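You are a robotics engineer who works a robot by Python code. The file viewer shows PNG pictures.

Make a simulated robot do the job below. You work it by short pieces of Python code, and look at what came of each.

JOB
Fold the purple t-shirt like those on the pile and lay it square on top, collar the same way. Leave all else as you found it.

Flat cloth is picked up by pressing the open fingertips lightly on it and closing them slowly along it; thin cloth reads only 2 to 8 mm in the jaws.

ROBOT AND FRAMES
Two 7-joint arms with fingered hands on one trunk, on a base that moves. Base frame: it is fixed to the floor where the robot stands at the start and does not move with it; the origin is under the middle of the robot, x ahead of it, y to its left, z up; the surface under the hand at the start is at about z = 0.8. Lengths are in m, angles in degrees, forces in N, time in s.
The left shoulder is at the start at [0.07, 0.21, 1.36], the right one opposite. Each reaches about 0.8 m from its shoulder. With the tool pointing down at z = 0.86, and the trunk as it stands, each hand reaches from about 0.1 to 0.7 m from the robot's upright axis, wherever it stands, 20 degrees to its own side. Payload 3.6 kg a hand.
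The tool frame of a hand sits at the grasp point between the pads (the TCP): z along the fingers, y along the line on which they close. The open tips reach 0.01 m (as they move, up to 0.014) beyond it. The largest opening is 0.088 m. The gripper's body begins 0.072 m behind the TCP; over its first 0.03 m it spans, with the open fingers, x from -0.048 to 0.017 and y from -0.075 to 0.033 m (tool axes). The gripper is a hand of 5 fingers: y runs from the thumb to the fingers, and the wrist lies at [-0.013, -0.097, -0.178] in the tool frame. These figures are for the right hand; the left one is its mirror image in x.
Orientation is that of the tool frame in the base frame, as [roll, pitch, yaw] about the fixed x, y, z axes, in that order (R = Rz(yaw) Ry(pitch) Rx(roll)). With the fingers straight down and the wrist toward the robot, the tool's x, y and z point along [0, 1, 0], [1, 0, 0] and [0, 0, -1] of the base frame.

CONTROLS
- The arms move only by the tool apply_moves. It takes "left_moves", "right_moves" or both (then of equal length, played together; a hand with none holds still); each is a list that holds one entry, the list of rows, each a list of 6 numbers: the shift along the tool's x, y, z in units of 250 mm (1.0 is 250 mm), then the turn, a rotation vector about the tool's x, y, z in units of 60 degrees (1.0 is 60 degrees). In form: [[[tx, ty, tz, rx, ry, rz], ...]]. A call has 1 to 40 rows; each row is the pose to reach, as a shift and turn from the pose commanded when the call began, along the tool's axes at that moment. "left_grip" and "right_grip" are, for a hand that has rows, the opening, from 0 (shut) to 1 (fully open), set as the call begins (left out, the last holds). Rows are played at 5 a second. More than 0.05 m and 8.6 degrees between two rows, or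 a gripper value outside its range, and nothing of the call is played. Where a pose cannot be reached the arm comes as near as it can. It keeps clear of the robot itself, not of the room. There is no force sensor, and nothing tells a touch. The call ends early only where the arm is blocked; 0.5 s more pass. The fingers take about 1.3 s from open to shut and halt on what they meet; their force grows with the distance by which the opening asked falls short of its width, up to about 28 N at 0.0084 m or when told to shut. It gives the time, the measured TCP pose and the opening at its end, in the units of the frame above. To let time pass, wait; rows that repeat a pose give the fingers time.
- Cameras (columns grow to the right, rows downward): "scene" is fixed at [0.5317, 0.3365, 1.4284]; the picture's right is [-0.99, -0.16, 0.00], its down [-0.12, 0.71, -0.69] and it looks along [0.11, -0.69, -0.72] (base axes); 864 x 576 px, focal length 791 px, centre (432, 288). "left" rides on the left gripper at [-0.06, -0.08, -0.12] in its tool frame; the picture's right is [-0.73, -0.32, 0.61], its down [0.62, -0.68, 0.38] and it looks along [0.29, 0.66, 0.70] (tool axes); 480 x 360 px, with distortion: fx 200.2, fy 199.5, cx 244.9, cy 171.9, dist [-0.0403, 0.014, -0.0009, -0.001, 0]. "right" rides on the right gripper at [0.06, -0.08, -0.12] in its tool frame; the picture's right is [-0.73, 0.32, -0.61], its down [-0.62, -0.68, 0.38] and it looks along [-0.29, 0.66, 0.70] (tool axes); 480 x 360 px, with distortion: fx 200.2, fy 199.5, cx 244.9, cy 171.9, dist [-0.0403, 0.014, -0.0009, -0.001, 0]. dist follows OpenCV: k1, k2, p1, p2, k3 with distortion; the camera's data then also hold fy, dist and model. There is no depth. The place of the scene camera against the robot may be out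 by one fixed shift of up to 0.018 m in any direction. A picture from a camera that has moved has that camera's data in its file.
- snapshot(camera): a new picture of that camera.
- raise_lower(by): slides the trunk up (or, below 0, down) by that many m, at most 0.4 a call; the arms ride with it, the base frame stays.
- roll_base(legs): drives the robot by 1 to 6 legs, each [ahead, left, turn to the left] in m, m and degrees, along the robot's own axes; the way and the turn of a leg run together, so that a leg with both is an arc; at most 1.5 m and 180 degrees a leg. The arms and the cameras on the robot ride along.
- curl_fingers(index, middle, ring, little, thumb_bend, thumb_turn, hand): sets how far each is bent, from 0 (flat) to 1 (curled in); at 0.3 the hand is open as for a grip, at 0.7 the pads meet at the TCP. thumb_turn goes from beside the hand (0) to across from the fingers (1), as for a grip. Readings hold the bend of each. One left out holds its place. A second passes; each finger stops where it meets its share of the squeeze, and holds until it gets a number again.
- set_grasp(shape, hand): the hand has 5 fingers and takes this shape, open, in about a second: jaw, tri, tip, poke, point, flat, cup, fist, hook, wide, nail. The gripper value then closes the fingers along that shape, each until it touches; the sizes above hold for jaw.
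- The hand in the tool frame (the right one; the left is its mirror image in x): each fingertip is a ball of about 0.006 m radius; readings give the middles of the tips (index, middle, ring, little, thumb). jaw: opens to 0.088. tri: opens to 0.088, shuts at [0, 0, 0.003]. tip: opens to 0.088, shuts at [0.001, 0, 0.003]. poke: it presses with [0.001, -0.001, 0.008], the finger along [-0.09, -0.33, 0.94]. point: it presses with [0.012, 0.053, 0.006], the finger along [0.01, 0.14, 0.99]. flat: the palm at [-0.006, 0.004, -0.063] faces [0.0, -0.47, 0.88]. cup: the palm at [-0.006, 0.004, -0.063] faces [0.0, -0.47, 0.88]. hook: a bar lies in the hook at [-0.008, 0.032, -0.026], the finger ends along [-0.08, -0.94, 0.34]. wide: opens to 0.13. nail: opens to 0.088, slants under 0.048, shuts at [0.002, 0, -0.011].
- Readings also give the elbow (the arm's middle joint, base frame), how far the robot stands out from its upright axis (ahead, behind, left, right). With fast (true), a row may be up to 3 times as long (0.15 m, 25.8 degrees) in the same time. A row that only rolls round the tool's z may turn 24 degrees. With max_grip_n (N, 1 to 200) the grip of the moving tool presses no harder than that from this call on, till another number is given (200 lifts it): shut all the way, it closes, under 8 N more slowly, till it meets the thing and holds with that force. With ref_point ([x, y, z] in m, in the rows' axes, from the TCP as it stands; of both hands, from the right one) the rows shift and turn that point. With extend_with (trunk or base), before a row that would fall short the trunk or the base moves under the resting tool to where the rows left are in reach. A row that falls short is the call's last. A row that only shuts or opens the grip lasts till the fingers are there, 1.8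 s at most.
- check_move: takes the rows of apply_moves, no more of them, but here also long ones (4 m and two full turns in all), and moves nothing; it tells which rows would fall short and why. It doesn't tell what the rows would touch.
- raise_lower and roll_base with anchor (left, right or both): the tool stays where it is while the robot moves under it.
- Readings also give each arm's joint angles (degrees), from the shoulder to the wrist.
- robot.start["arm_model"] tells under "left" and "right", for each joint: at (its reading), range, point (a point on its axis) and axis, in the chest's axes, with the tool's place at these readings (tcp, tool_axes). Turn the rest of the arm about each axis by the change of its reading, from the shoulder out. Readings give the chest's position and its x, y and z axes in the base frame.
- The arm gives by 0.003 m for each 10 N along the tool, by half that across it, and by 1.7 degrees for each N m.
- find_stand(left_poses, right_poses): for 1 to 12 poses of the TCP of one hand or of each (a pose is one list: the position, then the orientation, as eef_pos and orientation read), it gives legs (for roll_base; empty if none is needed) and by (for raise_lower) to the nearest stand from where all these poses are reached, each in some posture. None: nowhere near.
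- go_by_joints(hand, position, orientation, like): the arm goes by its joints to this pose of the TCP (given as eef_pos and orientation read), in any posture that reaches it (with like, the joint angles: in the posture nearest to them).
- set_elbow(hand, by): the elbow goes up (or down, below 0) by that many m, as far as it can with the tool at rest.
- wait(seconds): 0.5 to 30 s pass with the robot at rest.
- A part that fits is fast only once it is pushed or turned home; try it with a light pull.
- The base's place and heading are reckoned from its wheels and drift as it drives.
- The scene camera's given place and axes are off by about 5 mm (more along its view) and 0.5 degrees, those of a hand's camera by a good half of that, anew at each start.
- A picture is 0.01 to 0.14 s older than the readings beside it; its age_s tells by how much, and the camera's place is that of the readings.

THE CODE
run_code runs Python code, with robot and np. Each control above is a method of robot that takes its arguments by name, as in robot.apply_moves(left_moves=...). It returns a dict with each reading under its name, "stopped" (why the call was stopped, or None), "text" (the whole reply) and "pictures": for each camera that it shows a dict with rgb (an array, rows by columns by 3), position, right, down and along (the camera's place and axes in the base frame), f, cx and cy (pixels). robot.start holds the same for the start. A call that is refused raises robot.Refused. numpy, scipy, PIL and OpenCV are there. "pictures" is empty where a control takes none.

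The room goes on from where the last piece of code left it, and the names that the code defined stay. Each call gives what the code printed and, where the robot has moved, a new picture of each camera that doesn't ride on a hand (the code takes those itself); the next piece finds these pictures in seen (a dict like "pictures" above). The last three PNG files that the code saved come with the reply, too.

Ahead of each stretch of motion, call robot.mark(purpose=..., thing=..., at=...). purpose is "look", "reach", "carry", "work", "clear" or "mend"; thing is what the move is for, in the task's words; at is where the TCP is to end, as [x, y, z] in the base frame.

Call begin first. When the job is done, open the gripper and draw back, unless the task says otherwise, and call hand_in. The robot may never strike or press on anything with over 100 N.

Request:
begin()

```text
The code runs in /workdir/runs/start0.
time: 0.0
left_eef_pos: [0.4606, 0.1143, 0.9654]
left_orientation: [-179.9, 0.1, 90.0]
left_width: 0.0877
left_shape: jaw
left_bend: [0.3, 0.3, 0.3, 0.3, 0.3, 0.97]
left_fingertips: [[-0.0053, 0.0491, 0.0023], [0.009, 0.0501, 0.0034], [0.0233, 0.0497, 0.0003], [0.0357, 0.0482, -0.0156], [0.0003, -0.0494, 0.0008]]
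left_joint angles: [13.9, 26.8, -41.0, 114.7, 3.2, -80.1, 47.1]
left_elbow: [0.1591, 0.3317, 1.0918]
right_eef_pos: [0.4966, -0.2256, 1.0226]
right_orientation: [-179.9, -0.1, 90.0]
right_width: 0.0876
right_shape: jaw
right_bend: [0.3, 0.3, 0.3, 0.3, 0.3, 0.97]
right_fingertips: [[0.0049, 0.0483, 0.0016], [-0.0086, 0.0502, 0.0023], [-0.0231, 0.0497, 0.0005], [-0.0362, 0.0486, -0.0157], [-0.0005, -0.0495, 0.0012]]
right_joint angles: [24.3, 49.4, -39.6, 116.6, 26.7, -73.1, 48.0]
right_elbow: [0.1776, -0.4301, 1.1745]
trunk travel left (down, up): [-0.896, 0.044]
robot x, y, heading: [-0.0013, -0.0007, 0.1]
stands out: [0.56, 0.267, 0.405, 0.51]
chest position: [0.0025, -0.0009, 1.3606]
chest axes: [[1.0, 0.0, -0.0021], [0.0, 1.0, 0.0005], [0.0021, -0.0005, 1.0]]
at 0 s; pictures: scene
```

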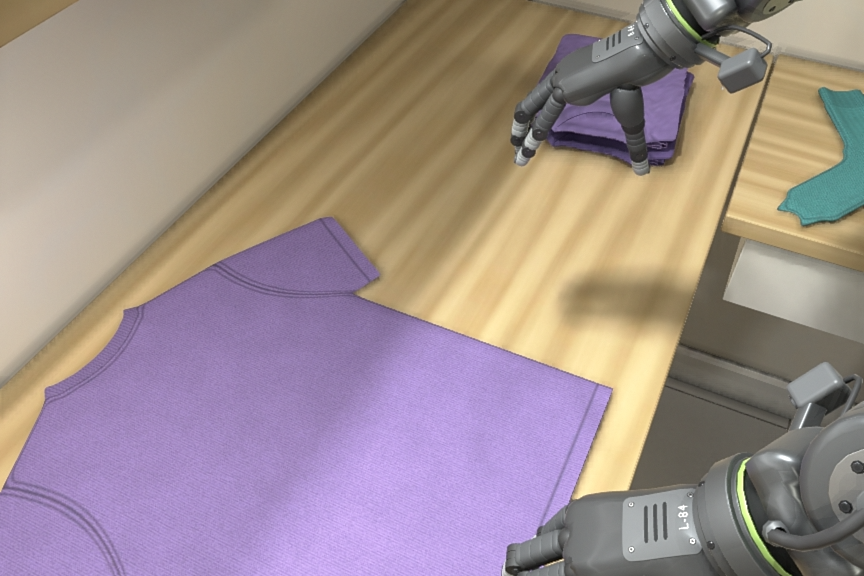

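```python
from PIL import Image
import numpy as np, json
print(robot.start.keys())
print(robot.start['arm_model'])
P={}
for c in ['scene','left','right']:
    r=robot.snapshot(camera=c)
    p=r['pictures'][c]
    P[c]=p
    print(c,{k:v for k,v in p.items() if k!='rgb'})
    im=Image.fromarray(p['rgb']); im=im.resize((im.width*2,im.height*2),Image.LANCZOS); im.save(f'{c}0.png')
```

```text
dict_keys(['stopped', 'text', 'time', 'left_eef_pos', 'left_orientation', 'left_width', 'left_shape', 'left_bend', 'left_fingertips', 'left_joint angles', 'left_elbow', 'right_eef_pos', 'right_orientation', 'right_width', 'right_shape', 'right_bend', 'right_fingertips', 'right_joint angles', 'right_elbow', 'trunk travel left (down, up)', 'robot x, y, heading', 'stands out', 'chest position', 'chest axes', 'pictures', 'arm_model'])
{'left': {'at': [13.88, 26.81, -41.04, 114.75, 3.15, -80.05, 47.09], 'range': [[-66.0, 170.0], [-23.0, 147.0], [-147.0, 147.0], [2.0, 144.0], [-164.0, 164.0], [-81.0, 81.0], [-172.0, 172.0]], 'point': [[0.0671, 0.143, 0.0002], [0.0671, 0.211, 0.0002], [0.087, 0.2524, -0.0795], [0.1568, 0.3321, -0.2686], [0.2318, 0.2697, -0.2678], [0.3584, 0.127, -0.2149], [0.3917, 0.127, -0.2587]], 'axis': [[0.0, -1.0, 0.0005], [0.9703, 0.0001, 0.2419], [-0.2159, -0.4506, 0.8662], [-0.5549, -0.6734, -0.4886], [-0.6393, 0.7209, -0.2676], [-0.5833, -0.6814, -0.4422], [-0.604, -0.0002, 0.797]], 'slides': [False, False, False, False, False, False, False], 'tcp': [0.4558, 0.1144, -0.3924], 'tool_axes': [[-0.0006, 1.0, -0.0002], [1.0, 0.0006, 0.0027], [0.0027, -0.0002, -1.0]]}, 'right': {'at': [24.26, 49.39, -39.65, 116.62, 26.67, -73.08, 48.03], 'range': [[-66.0, 170.0], [-23.0, 147.0], [-147.0, 147.0], [2.0, 144.0], [-164.0, 164.0], [-81.0, 81.0], [-172.0, 172.0]], 'point': [[0.0671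, -0.1417, 0.0004], [0.0671, -0.2096, 0.0004], [0.0919, -0.2795, -0.0541], [0.1758, -0.4305, -0.185], [0.2584, -0.3785, -0.1875], [0.3942, -0.2376, -0.1568], [0.4274, -0.2376, -0.2007]], 'axis': [[0.0, -1.0, 0.0005], [-0.9108, -0.0002, -0.4129], [0.2688, -0.7594, -0.5925], [0.3398, -0.5008, 0.796], [0.6854, 0.7115, 0.1551], [0.5928, -0.6688, 0.4487], [0.6042, 0.0008, -0.7969]], 'slides': [False, False, False, False, False, False, False], 'tcp': [0.4916, -0.2249, -0.3344], 'tool_axes': [[-0.0005, 1.0, 0.0007], [1.0, 0.0005, 0.0029], [0.0029, 0.0007, -1.0]]}}
scene {'position': array([0.5317, 0.3365, 1.4284]), 'right': array([-0.9869, -0.1611,  0.    ]), 'down': array([-0.1159,  0.7102, -0.6944]), 'along': array([ 0.1118, -0.6853, -0.7196]), 'f': 791.3, 'cx': 432.0, 'cy': 288.0, 'age_s': 0.022}
left {'position': array([0.3796, 0.0534, 1.0859]), 'right': array([-0.3252, -0.7253, -0.6068]), 'down': array([-0.6812,  0.6247, -0.3817]), 'along': array([ 0.6558,  0.2892, -0.6972]), 'f': 200.2, 'cx': 244.9, 'cy': 171.9, 'fy': 199.5, 'dist': array([-0.0403,  0.014 , -0.0009, -0.001 ,  0.    ]), 'model': 'radial', 'age_s': 0.019}
right {'position': array([ 0.4168, -0.1659,  1.1431]), 'right': array([ 0.3237, -0.7272,  0.6052]), 'down': array([-0.6817, -0.6228, -0.3838]), 'along': array([ 0.6561, -0.2884, -0.6974]), 'f': 200.2, 'cx': 244.9, 'cy': 171.9, 'fy': 199.5, 'dist': array([-0.0403,  0.014 , -0.0009, -0.001 ,  0.    ]), 'model': 'radial', 'age_s': 0.018}
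at 0 s; pictures: scene0.png, left0.png, right0.png
```

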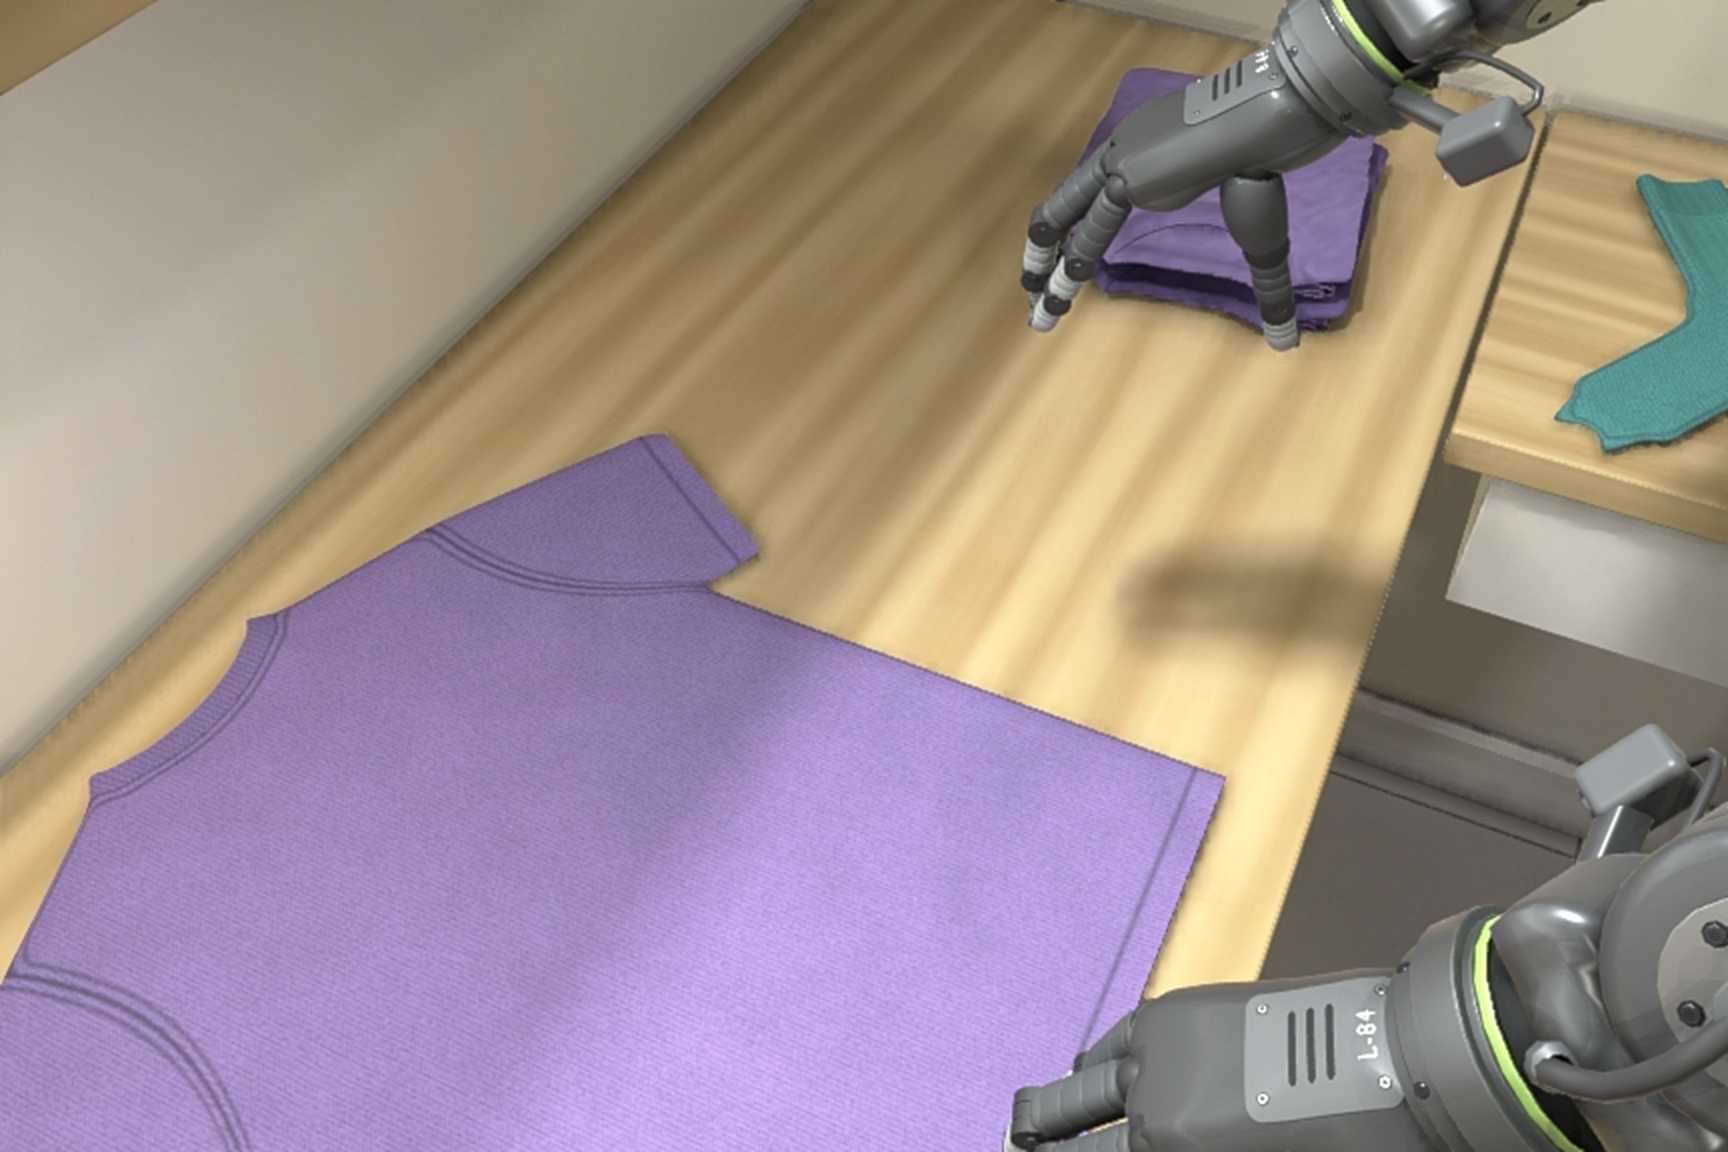

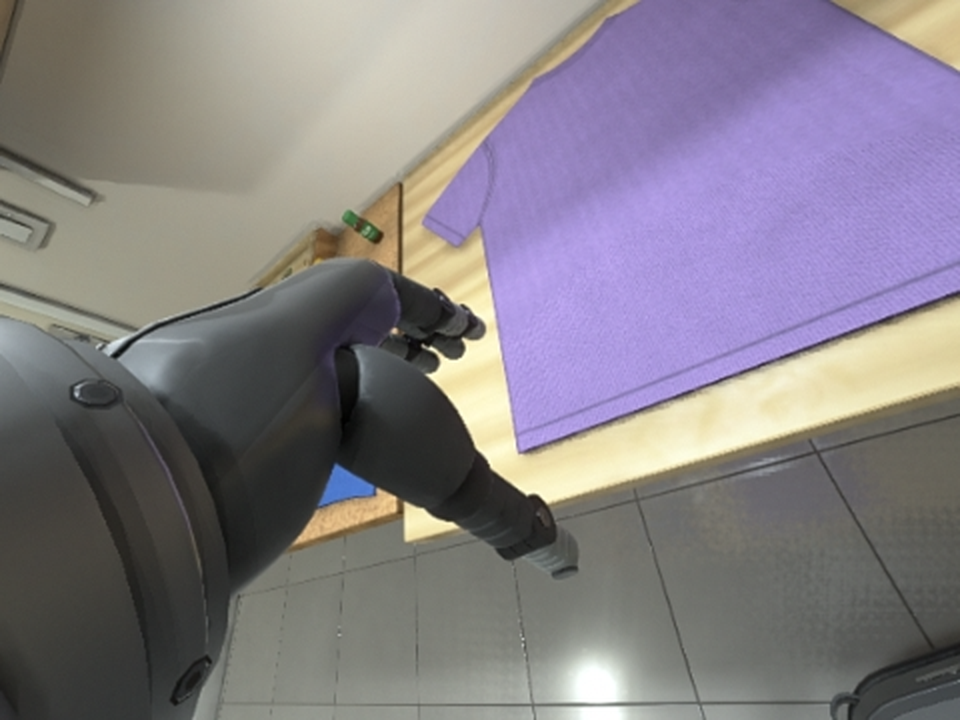

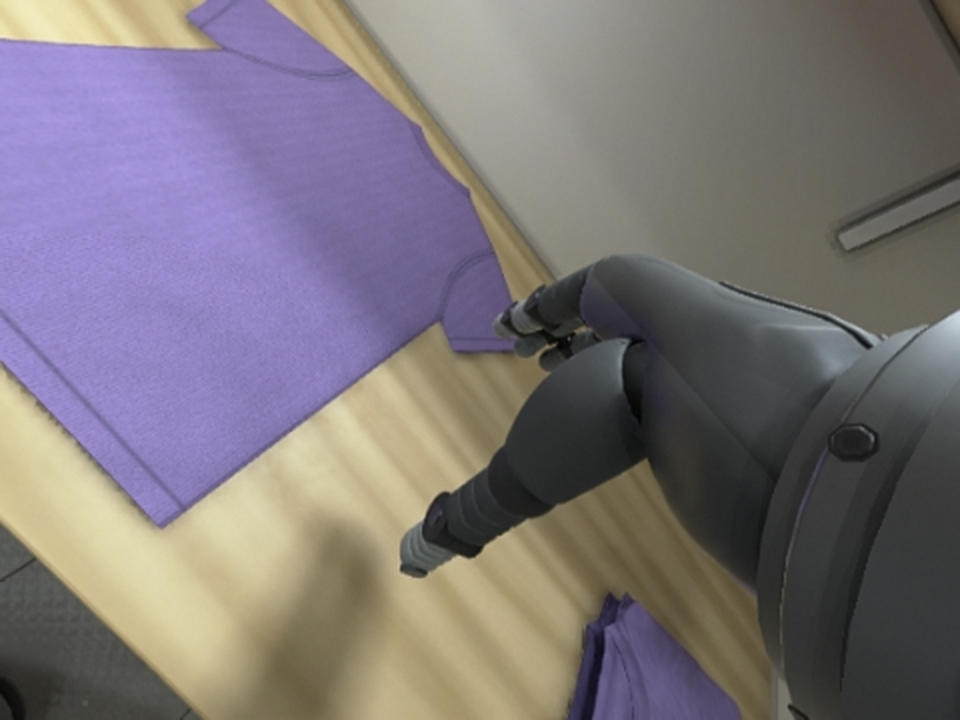

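```python
import cv2
from scipy.spatial.transform import Rotation as Rot
def proj(p,X):
    X=np.asarray(X,float)-p['position']
    x=X@p['right'];y=X@p['down'];z=X@p['along']
    zz=np.where(z>1e-3,z,np.nan)
    x=x/zz;y=y/zz
    if 'dist' in p:
        k1,k2,p1,p2,k3=p['dist'];r2=x*x+y*y
        g=1+k1*r2+k2*r2*r2
        x,y=x*g+2*p1*x*y+p2*(r2+2*x*x), y*g+p1*(r2+2*y*y)+2*p2*x*y
    return np.stack([p['f']*x+p['cx'],p.get('fy',p['f'])*y+p['cy']],-1)
def ray(p,u,v):
    if 'dist' in p:
        K=np.array([[p['f'],0,p['cx']],[0,p['fy'],p['cy']],[0,0,1]])
        x,y=cv2.undistortPointsIter(np.array([[[u,v]]],float),K,np.array(p['dist']),None,None,(3,50,1e-9))[0,0]
    else: x,y=(u-p['cx'])/p['f'],(v-p['cy'])/p['f']
    d=x*p['right']+y*p['down']+p['along'];return d/np.linalg.norm(d)
def bp(p,u,v,z=0.8):
    d=ray(p,u,v);return p['position']+d*(z-p['position'][2])/d[2]
def tri(lst):
    A=np.zeros((3,3));b=np.zeros(3)
    for p,u,v in lst:
        d=ray(p,u,v);M=np.eye(3)-np.outer(d,d);A+=M;b+=M@p['position']
    X=np.linalg.solve(A,b)
    return X,[np.round(np.linalg.norm(np.cross(X-p['position'],ray(p,u,v))),4) for p,u,v in lst]
def ortho(p,z=0.8,xr=(0.2,1.1),yr=(-0.95,0.6),s=1000,grid=0.1):
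    # image: up = +x, left = +y
    xs=np.arange(xr[1],xr[0],-1/s);ys=np.arange(yr[1],yr[0],-1/s)
    Y,X=np.meshgrid(ys,xs)
    uv=proj(p,np.stack([X,Y,np.full_like(X,z)],-1)).astype(np.float32)
    uv=np.nan_to_num(uv,nan=-100)
    im=cv2.remap(p['rgb'],uv[...,0],uv[...,1],cv2.INTER_CUBIC)
    if grid:
        ov=im.copy()
        for x in np.arange(np.ceil(xr[0]/grid)*grid,xr[1],grid):
            r=int(round((xr[1]-x)*s));cv2.line(ov,(0,r),(im.shape[1],r),(255,255,255),1);cv2.putText(im,f'{x:.2f}',(2,r-3),0,0.45,(255,255,0),1);cv2.putText(ov,f'{x:.2f}',(2,r-3),0,0.45,(255,255,0),1)
        for y in np.arange(np.ceil(yr[0]/grid)*grid,yr[1],grid):
            c=int(round((yr[1]-y)*s));cv2.line(ov,(c,0),(c,im.shape[0]),(255,255,255),1);cv2.putText(im,f'{y:.2f}',(c+2,12),0,0.45,(255,255,0),1);cv2.putText(ov,f'{y:.2f}',(c+2,12),0,0.45,(255,255,0),1)
        im=cv2.addWeighted(im,0.7,ov,0.3,0)
    return im
def save(im,n): Image.fromarray(im).save(n)
for c in P: save(ortho(P[c]),f'o_{c}.png')
```

```text
at 0 s; pictures: o_scene.png, o_left.png, o_right.png
```

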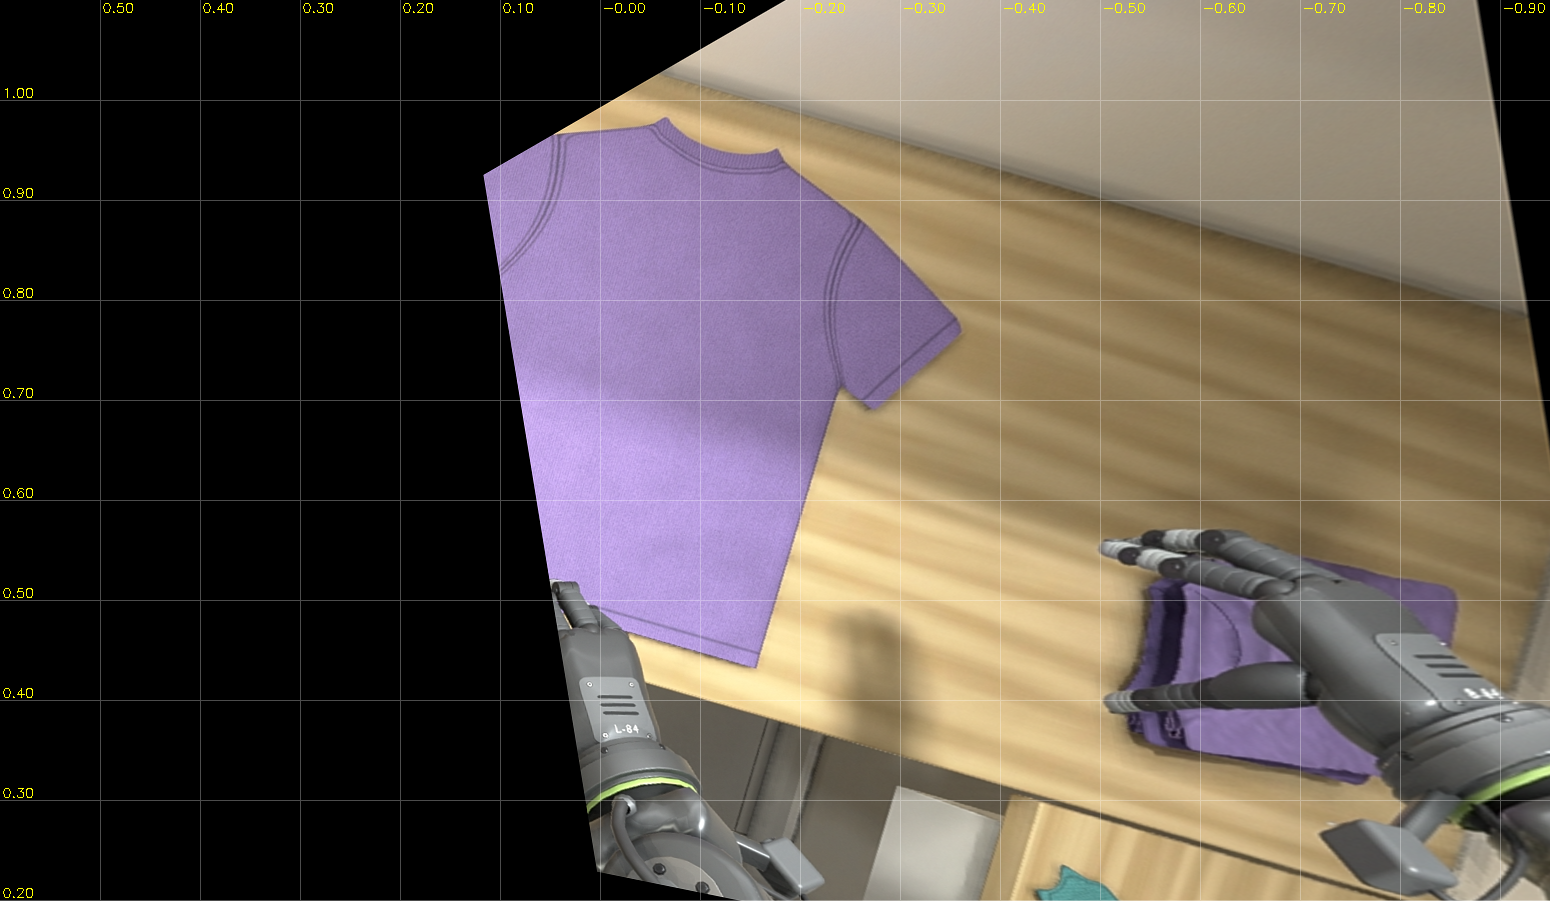

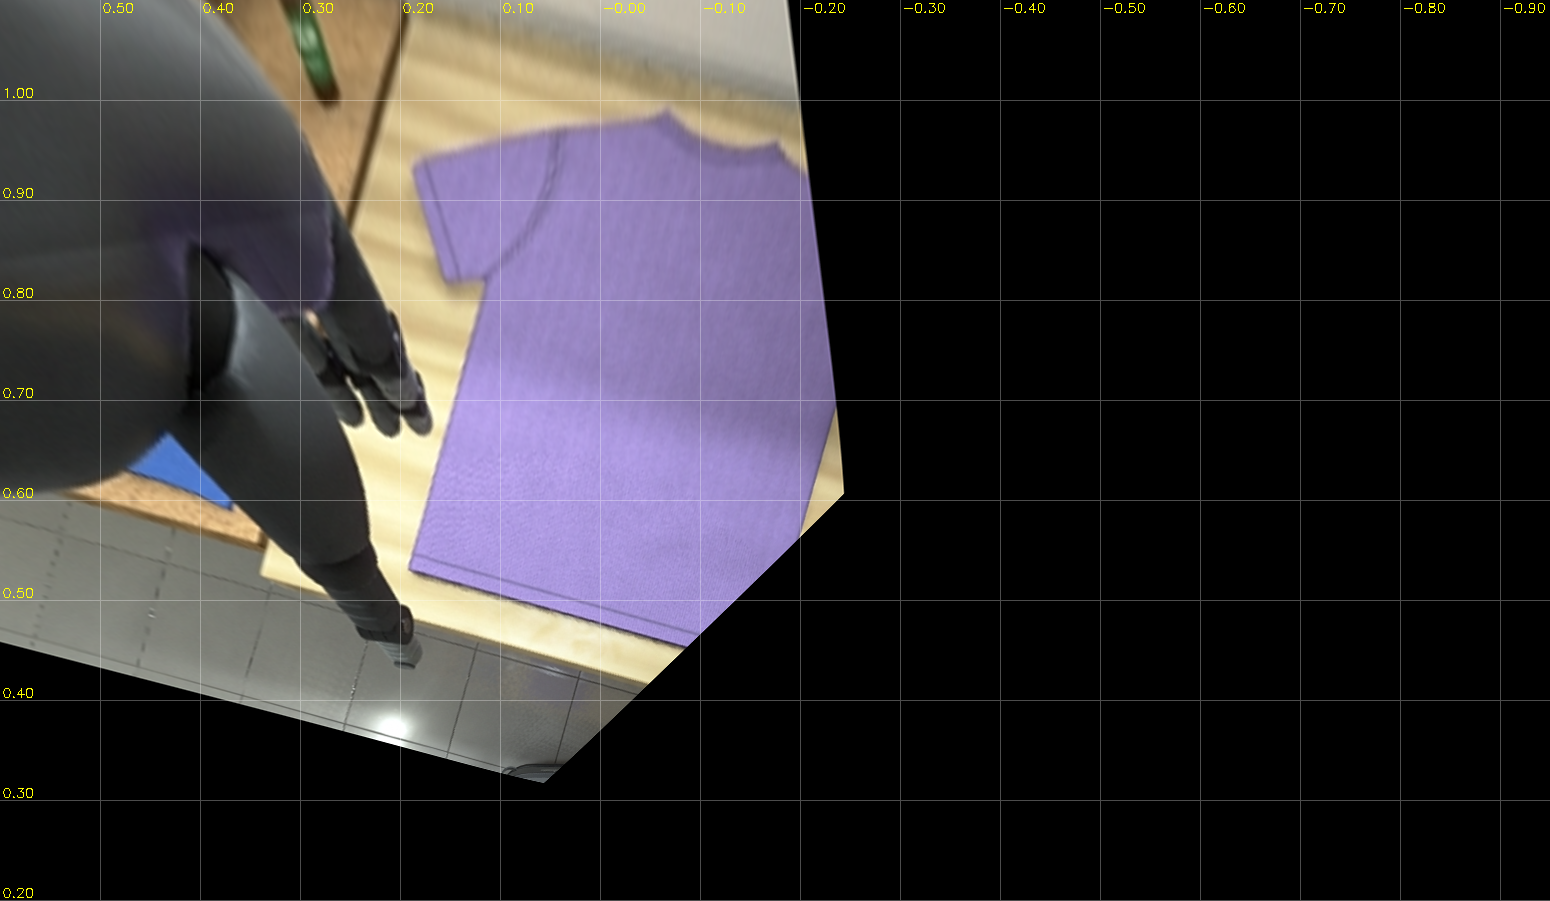

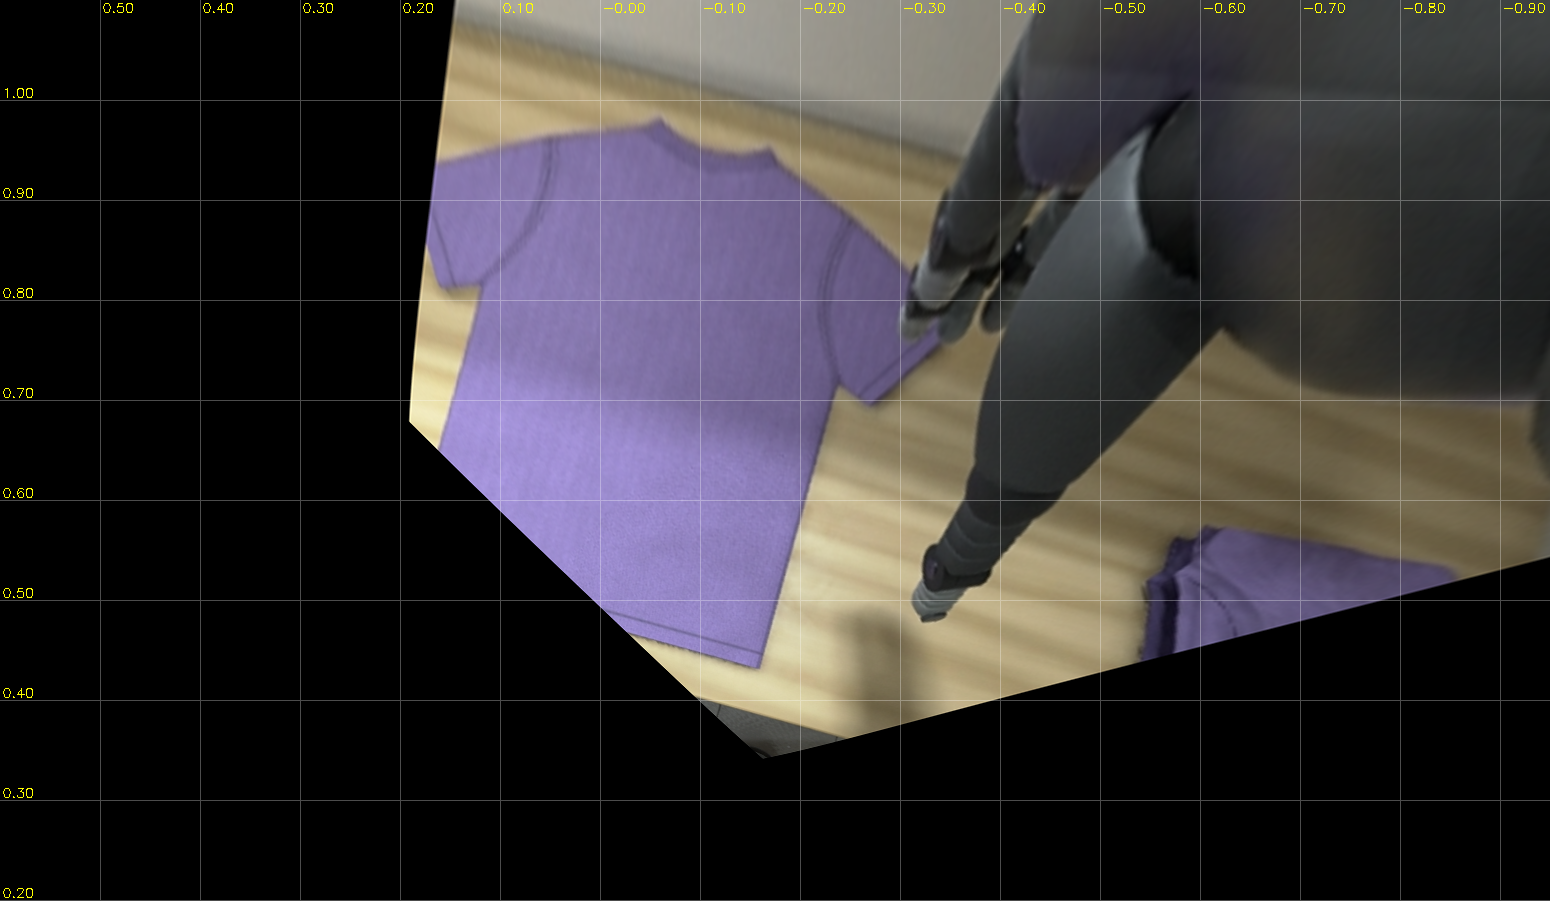

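```python
def crop(p,box,s,n):
    im=Image.fromarray(p['rgb']).crop(box);im=im.resize((im.width*s,im.height*s),Image.LANCZOS);im.save(n)
crop(P['scene'],(500,10,730,200),6,'c1.png')
crop(P['right'],(260,270,400,360),8,'c2.png')
crop(P['scene'],(0,190,400,520),4,'c3.png')
```

```text
at 0 s; pictures: c1.png, c2.png, c3.png
```

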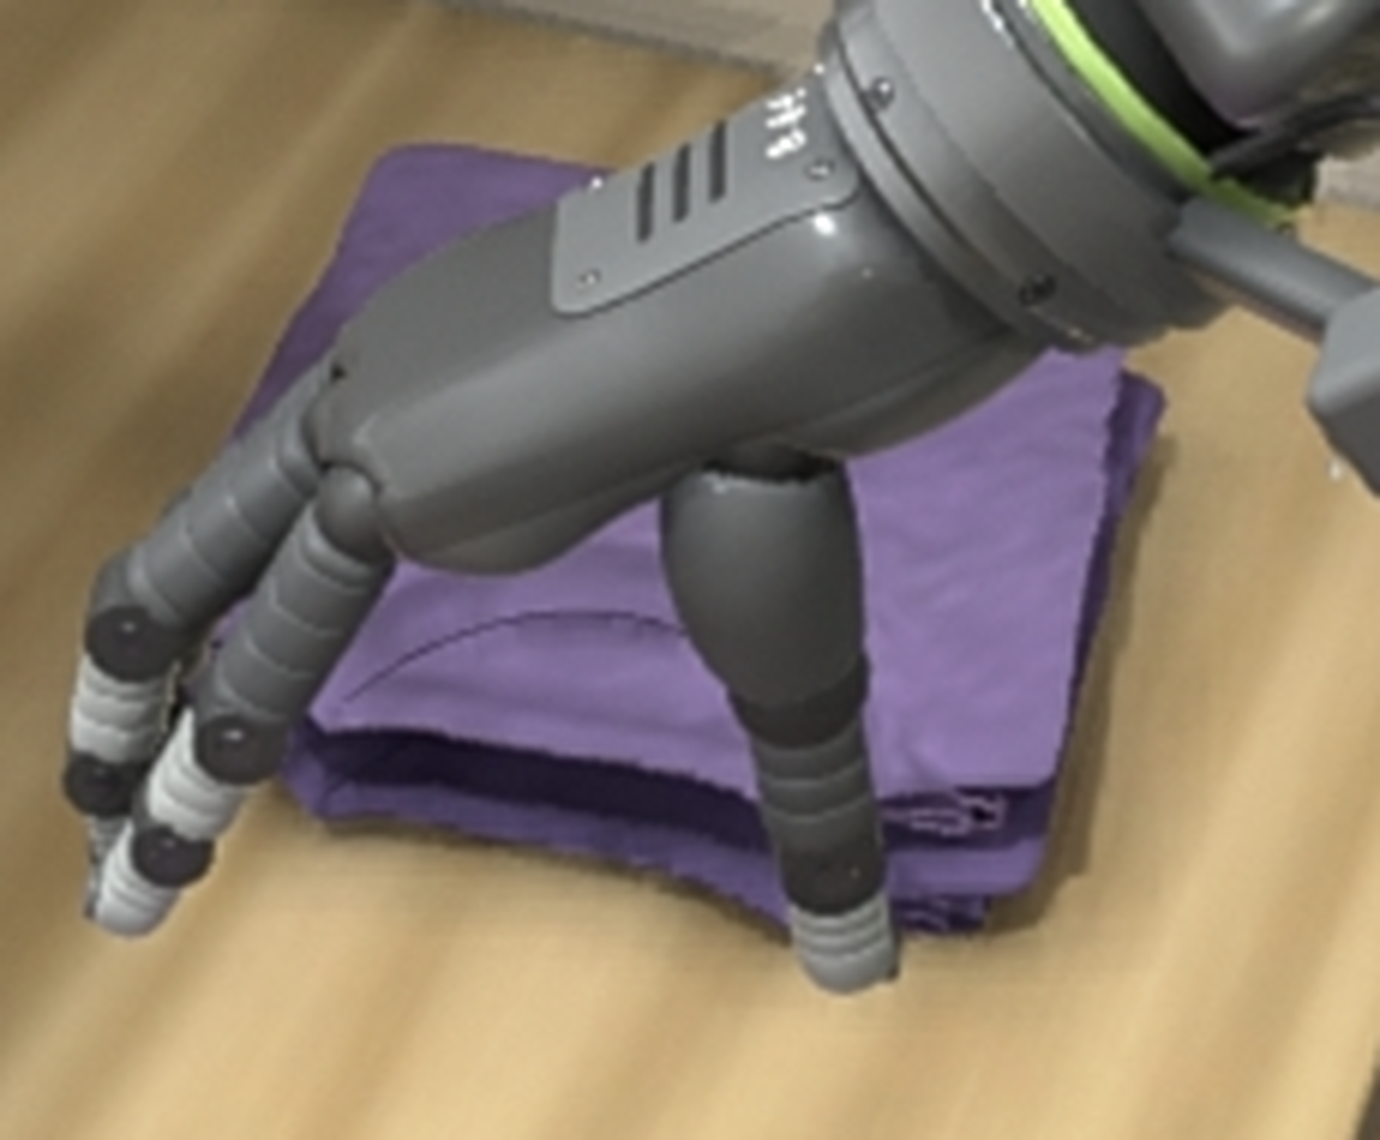

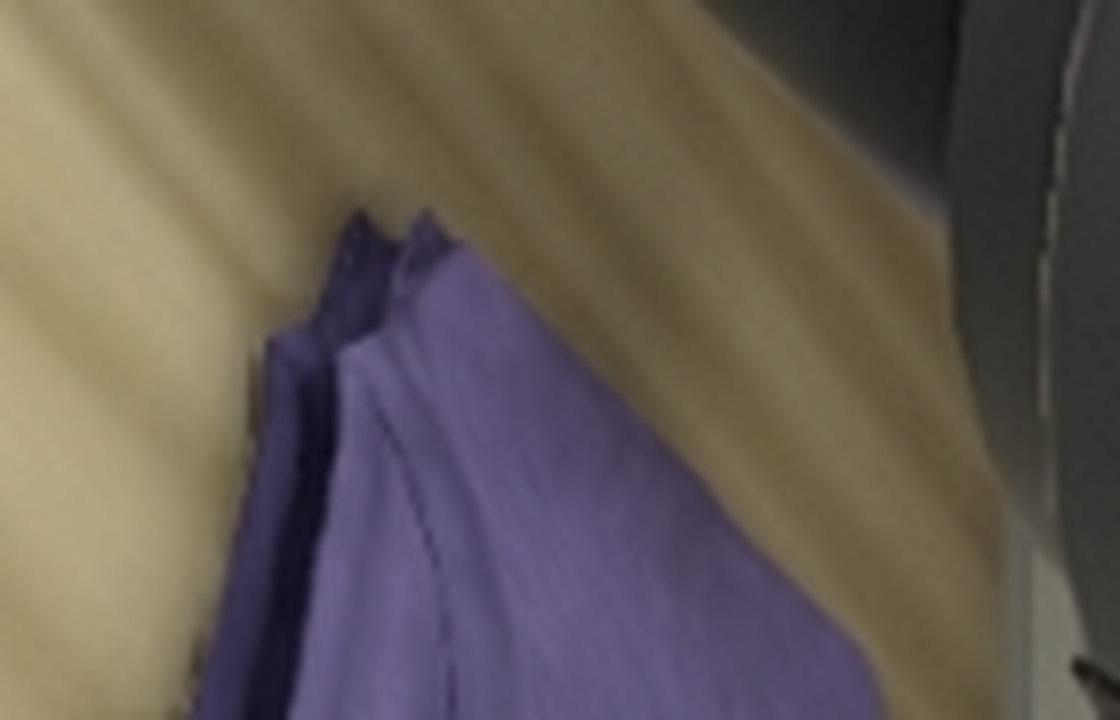

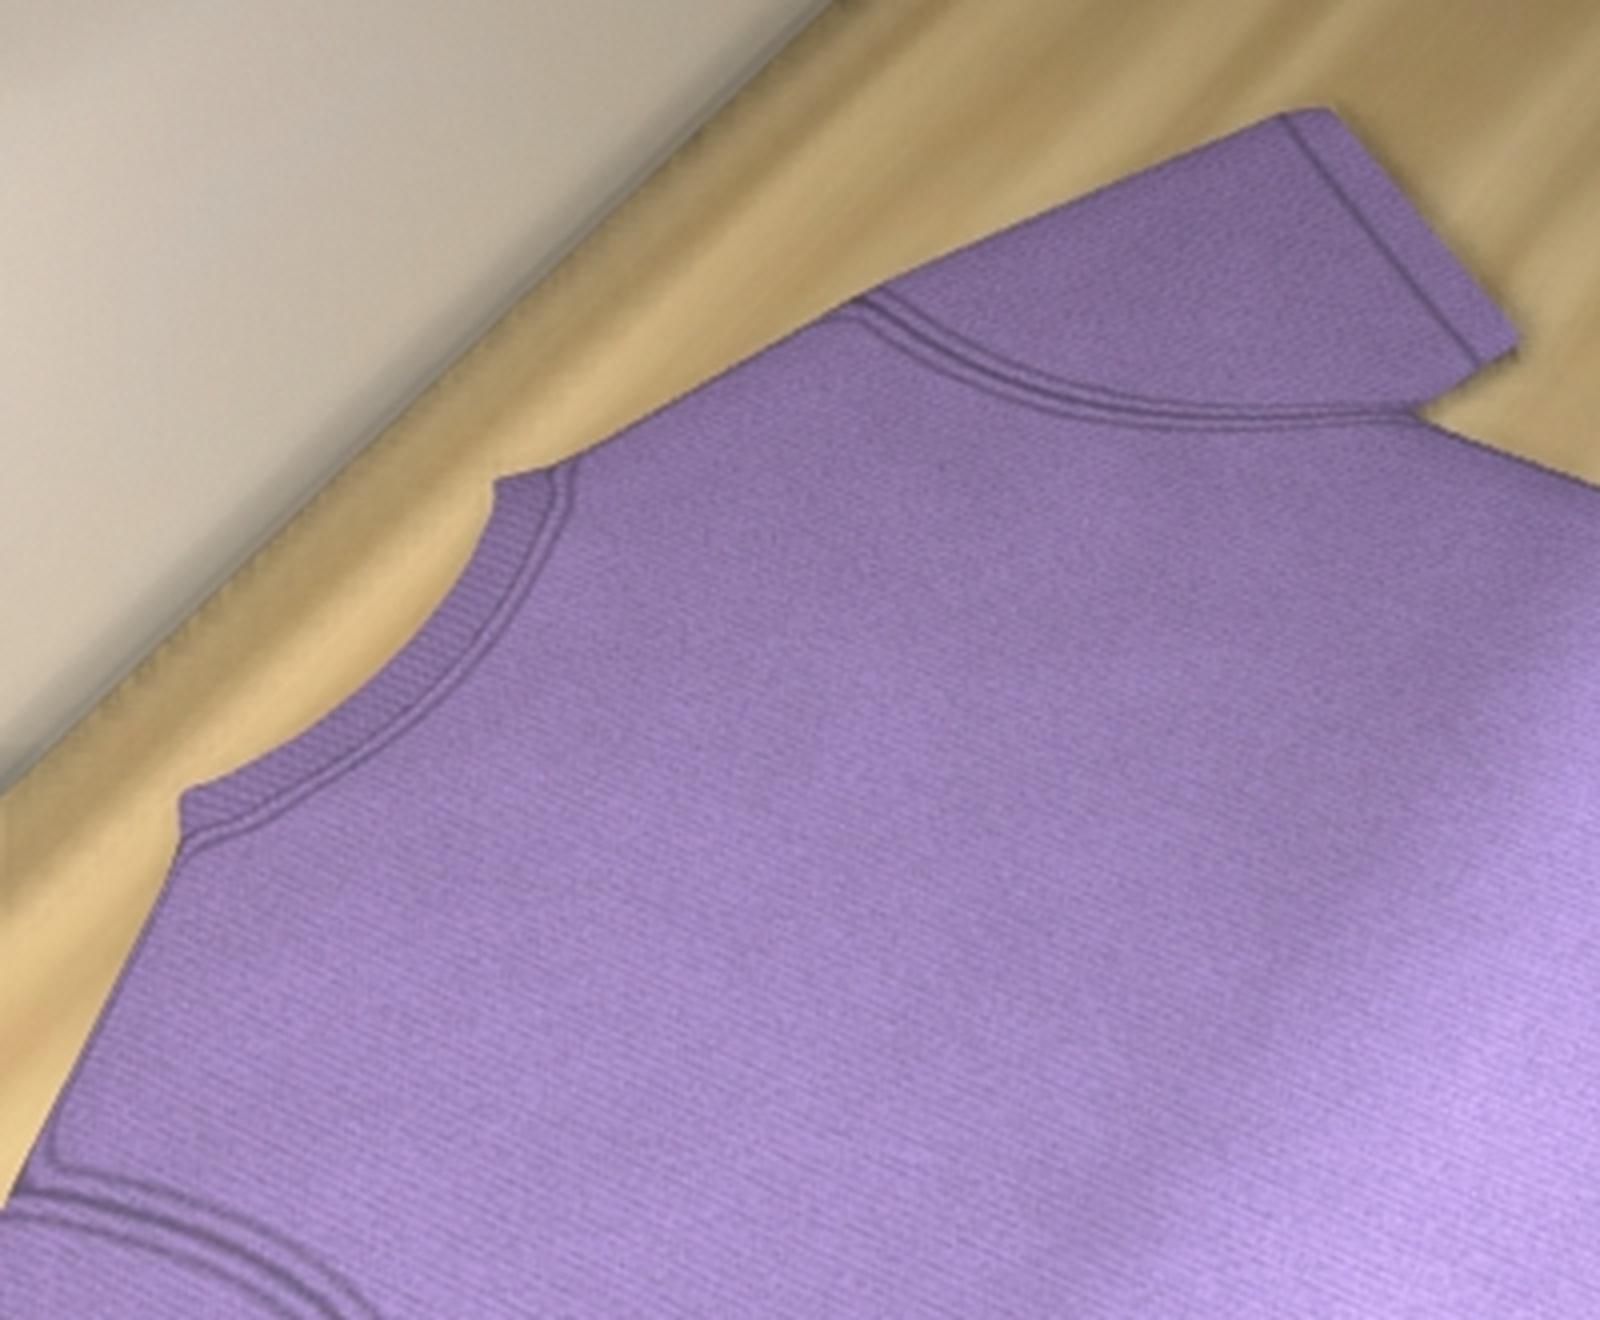

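```python
S,L,R=P['scene'],P['left'],P['right']
pts={'hemR':[(S,612.3,388.5),(R,81.5,263.5)],
'armpitR':[(S,354,293.5),(R,220.5,160.5)],
'cuffRlow':[(S,380,276),(R,226.5,175.5)],
'collarR':[(S,123.5,310),(R,234.5,95.5)],
'collarL':[(S,45,388),(R,210,63.5),(L,266.5,40)],
'cuffLlow':[(R,93.5,8.5),(L,229,123.5)],
'armpitL':[(R,111,24),(L,240.5,112.5)],
'pile_collar_far':[(S,551.5,128.5),(R,302.5,313.5)],
'pile_low_collar_far':[(S,546.5,139),(R,293.5,312.5)],
'pile_far_far':[(S,564,35),(R,368,352)],
}
for k,v in pts.items():
    X,e=tri(v);print(k,X.round(4),e)
a=bp(S,612.3,388.5);b=bp(S,354,293.5);print('side dir',np.degrees(np.arctan2(*(b-a)[[1,0]])))
a=bp(L,259.5,226.5);b=bp(S,612.3,388.5);print('hem',a,b,np.degrees(np.arctan2(*(b-a)[[1,0]]))+90)
a=bp(S,631,487);b=bp(S,771,62);print('table edge',a,b,np.degrees(np.arctan2(*(b-a)[[1,0]]))+90)
a=bp(S,0,388);b=bp(S,405,0);print('wall',a,b,np.degrees(np.arctan2(*(b-a)[[1,0]]))+90)
TH=np.radians(-15.4)
U=np.array([np.cos(TH),np.sin(TH),0]);V=np.array([-np.sin(TH),np.cos(TH),0]);Z=np.array([0,0,1.])
T=np.stack([U,V,Z],1)
def toT(X): return np.asarray(X)@T
def toB(X): return np.asarray(X)@T.T
print('wall',toT(a),toT(b))
for px in [(0,47),(80,0),(0,0)]:
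    d=ray(S,*px);o=S['position']
    for uu in (1.0,0.7): print(px,uu,toT(o+d*(uu-o@U)/(d@U)).round(3))
for z in (0.1,0.2,0.3):
    print('base',z,[bp(L,u,v,z).round(3) for u,v in [(428,345),(440,335),(479,323),(416,354)]],bp(R,3,340,z).round(3))
print('side table',toT(bp(S,723,219)),toT(bp(S,863,256)),toT(bp(S,777,55)),toT(bp(S,863,70)))
print('right wall',toT(bp(S,530,0)),toT(bp(S,771,53)))
crop(S,(600,150,864,520),4,'c1.png')
crop(L,(200,170,480,360),5,'c2.png')
crop(L,(0,0,260,200),5,'c3.png')
```

```text
hemR [ 0.4322 -0.1593  0.7948] [np.float64(0.0008), np.float64(0.0008)]
armpitR [ 0.713  -0.2395  0.8024] [np.float64(0.0017), np.float64(0.0017)]
cuffRlow [ 0.6899 -0.2691  0.8034] [np.float64(0.0012), np.float64(0.0012)]
collarR [ 0.9487 -0.1731  0.8017] [np.float64(0.0015), np.float64(0.0015)]
collarL [ 0.9791 -0.0626  0.8027] [np.float64(0.0017), np.float64(0.0023), np.float64(0.0007)]
cuffLlow [0.8057 0.1516 0.8067] [np.float64(0.0005), np.float64(0.0005)]
armpitL [0.8044 0.1118 0.8076] [np.float64(0.0011), np.float64(0.0011)]
pile_collar_far [ 0.5171 -0.5382  0.8329] [np.float64(0.0008), np.float64(0.0008)]
pile_low_collar_far [ 0.5199 -0.5452  0.8075] [np.float64(0.0042), np.float64(0.0042)]
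pile_far_far [ 0.5138 -0.7406  0.8558] [np.float64(0.0018), np.float64(0.0018)]
side dir -16.864880684356937
hem [0.52980723 0.19109279 0.8       ] [ 0.43229087 -0.15499678  0.8       ] -15.73604448029596
table edge [ 0.41537236 -0.04803878  0.8       ] [ 0.19669605 -0.8173542   0.8       ] -15.867690153043071
wall [ 1.0266794  -0.05858662  0.8       ] [ 0.78428459 -0.92642565  0.8       ] -15.605499566202738
wall [1.00537492 0.2161579  0.8       ] [ 1.00214317 -0.68489114  0.8       ]
(0, 47) 1.0 [1.    0.07  1.094]
(0, 47) 0.7 [0.7   0.276 1.268]
(80, 0) 1.0 [ 1.    -0.025  1.093]
(80, 0) 0.7 [0.7   0.23  1.268]
(0, 0) 1.0 [1.    0.053 1.128]
(0, 0) 0.7 [0.7   0.267 1.284]
base 0.1 [array([0.219, 0.153, 0.1  ]), array([0.23 , 0.106, 0.1  ]), array([ 0.227, -0.002,  0.1  ]), array([0.21, 0.2 , 0.1 ])] [ 0.223 -0.125  0.1  ]
base 0.2 [array([0.235, 0.143, 0.2  ]), array([0.245, 0.1  , 0.2  ]), array([0.242, 0.004, 0.2  ]), array([0.227, 0.185, 0.2  ])] [ 0.242 -0.129  0.2  ]
base 0.3 [array([0.251, 0.133, 0.3  ]), array([0.26 , 0.095, 0.3  ]), array([0.258, 0.009, 0.3  ]), array([0.244, 0.171, 0.3  ])] [ 0.26  -0.133  0.3  ]
side table [ 0.40588884 -0.33677252  0.8       ] [ 0.24784852 -0.33841871  0.8       ] [ 0.40132563 -0.76101722  0.8       ] [ 0.27762916 -0.7696682   0.8       ]
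right wall [ 0.80893541 -0.77363874  0.8       ] [ 0.41061364 -0.76335984  0.8       ]
at 0 s; pictures: c1.png, c2.png, c3.png
```

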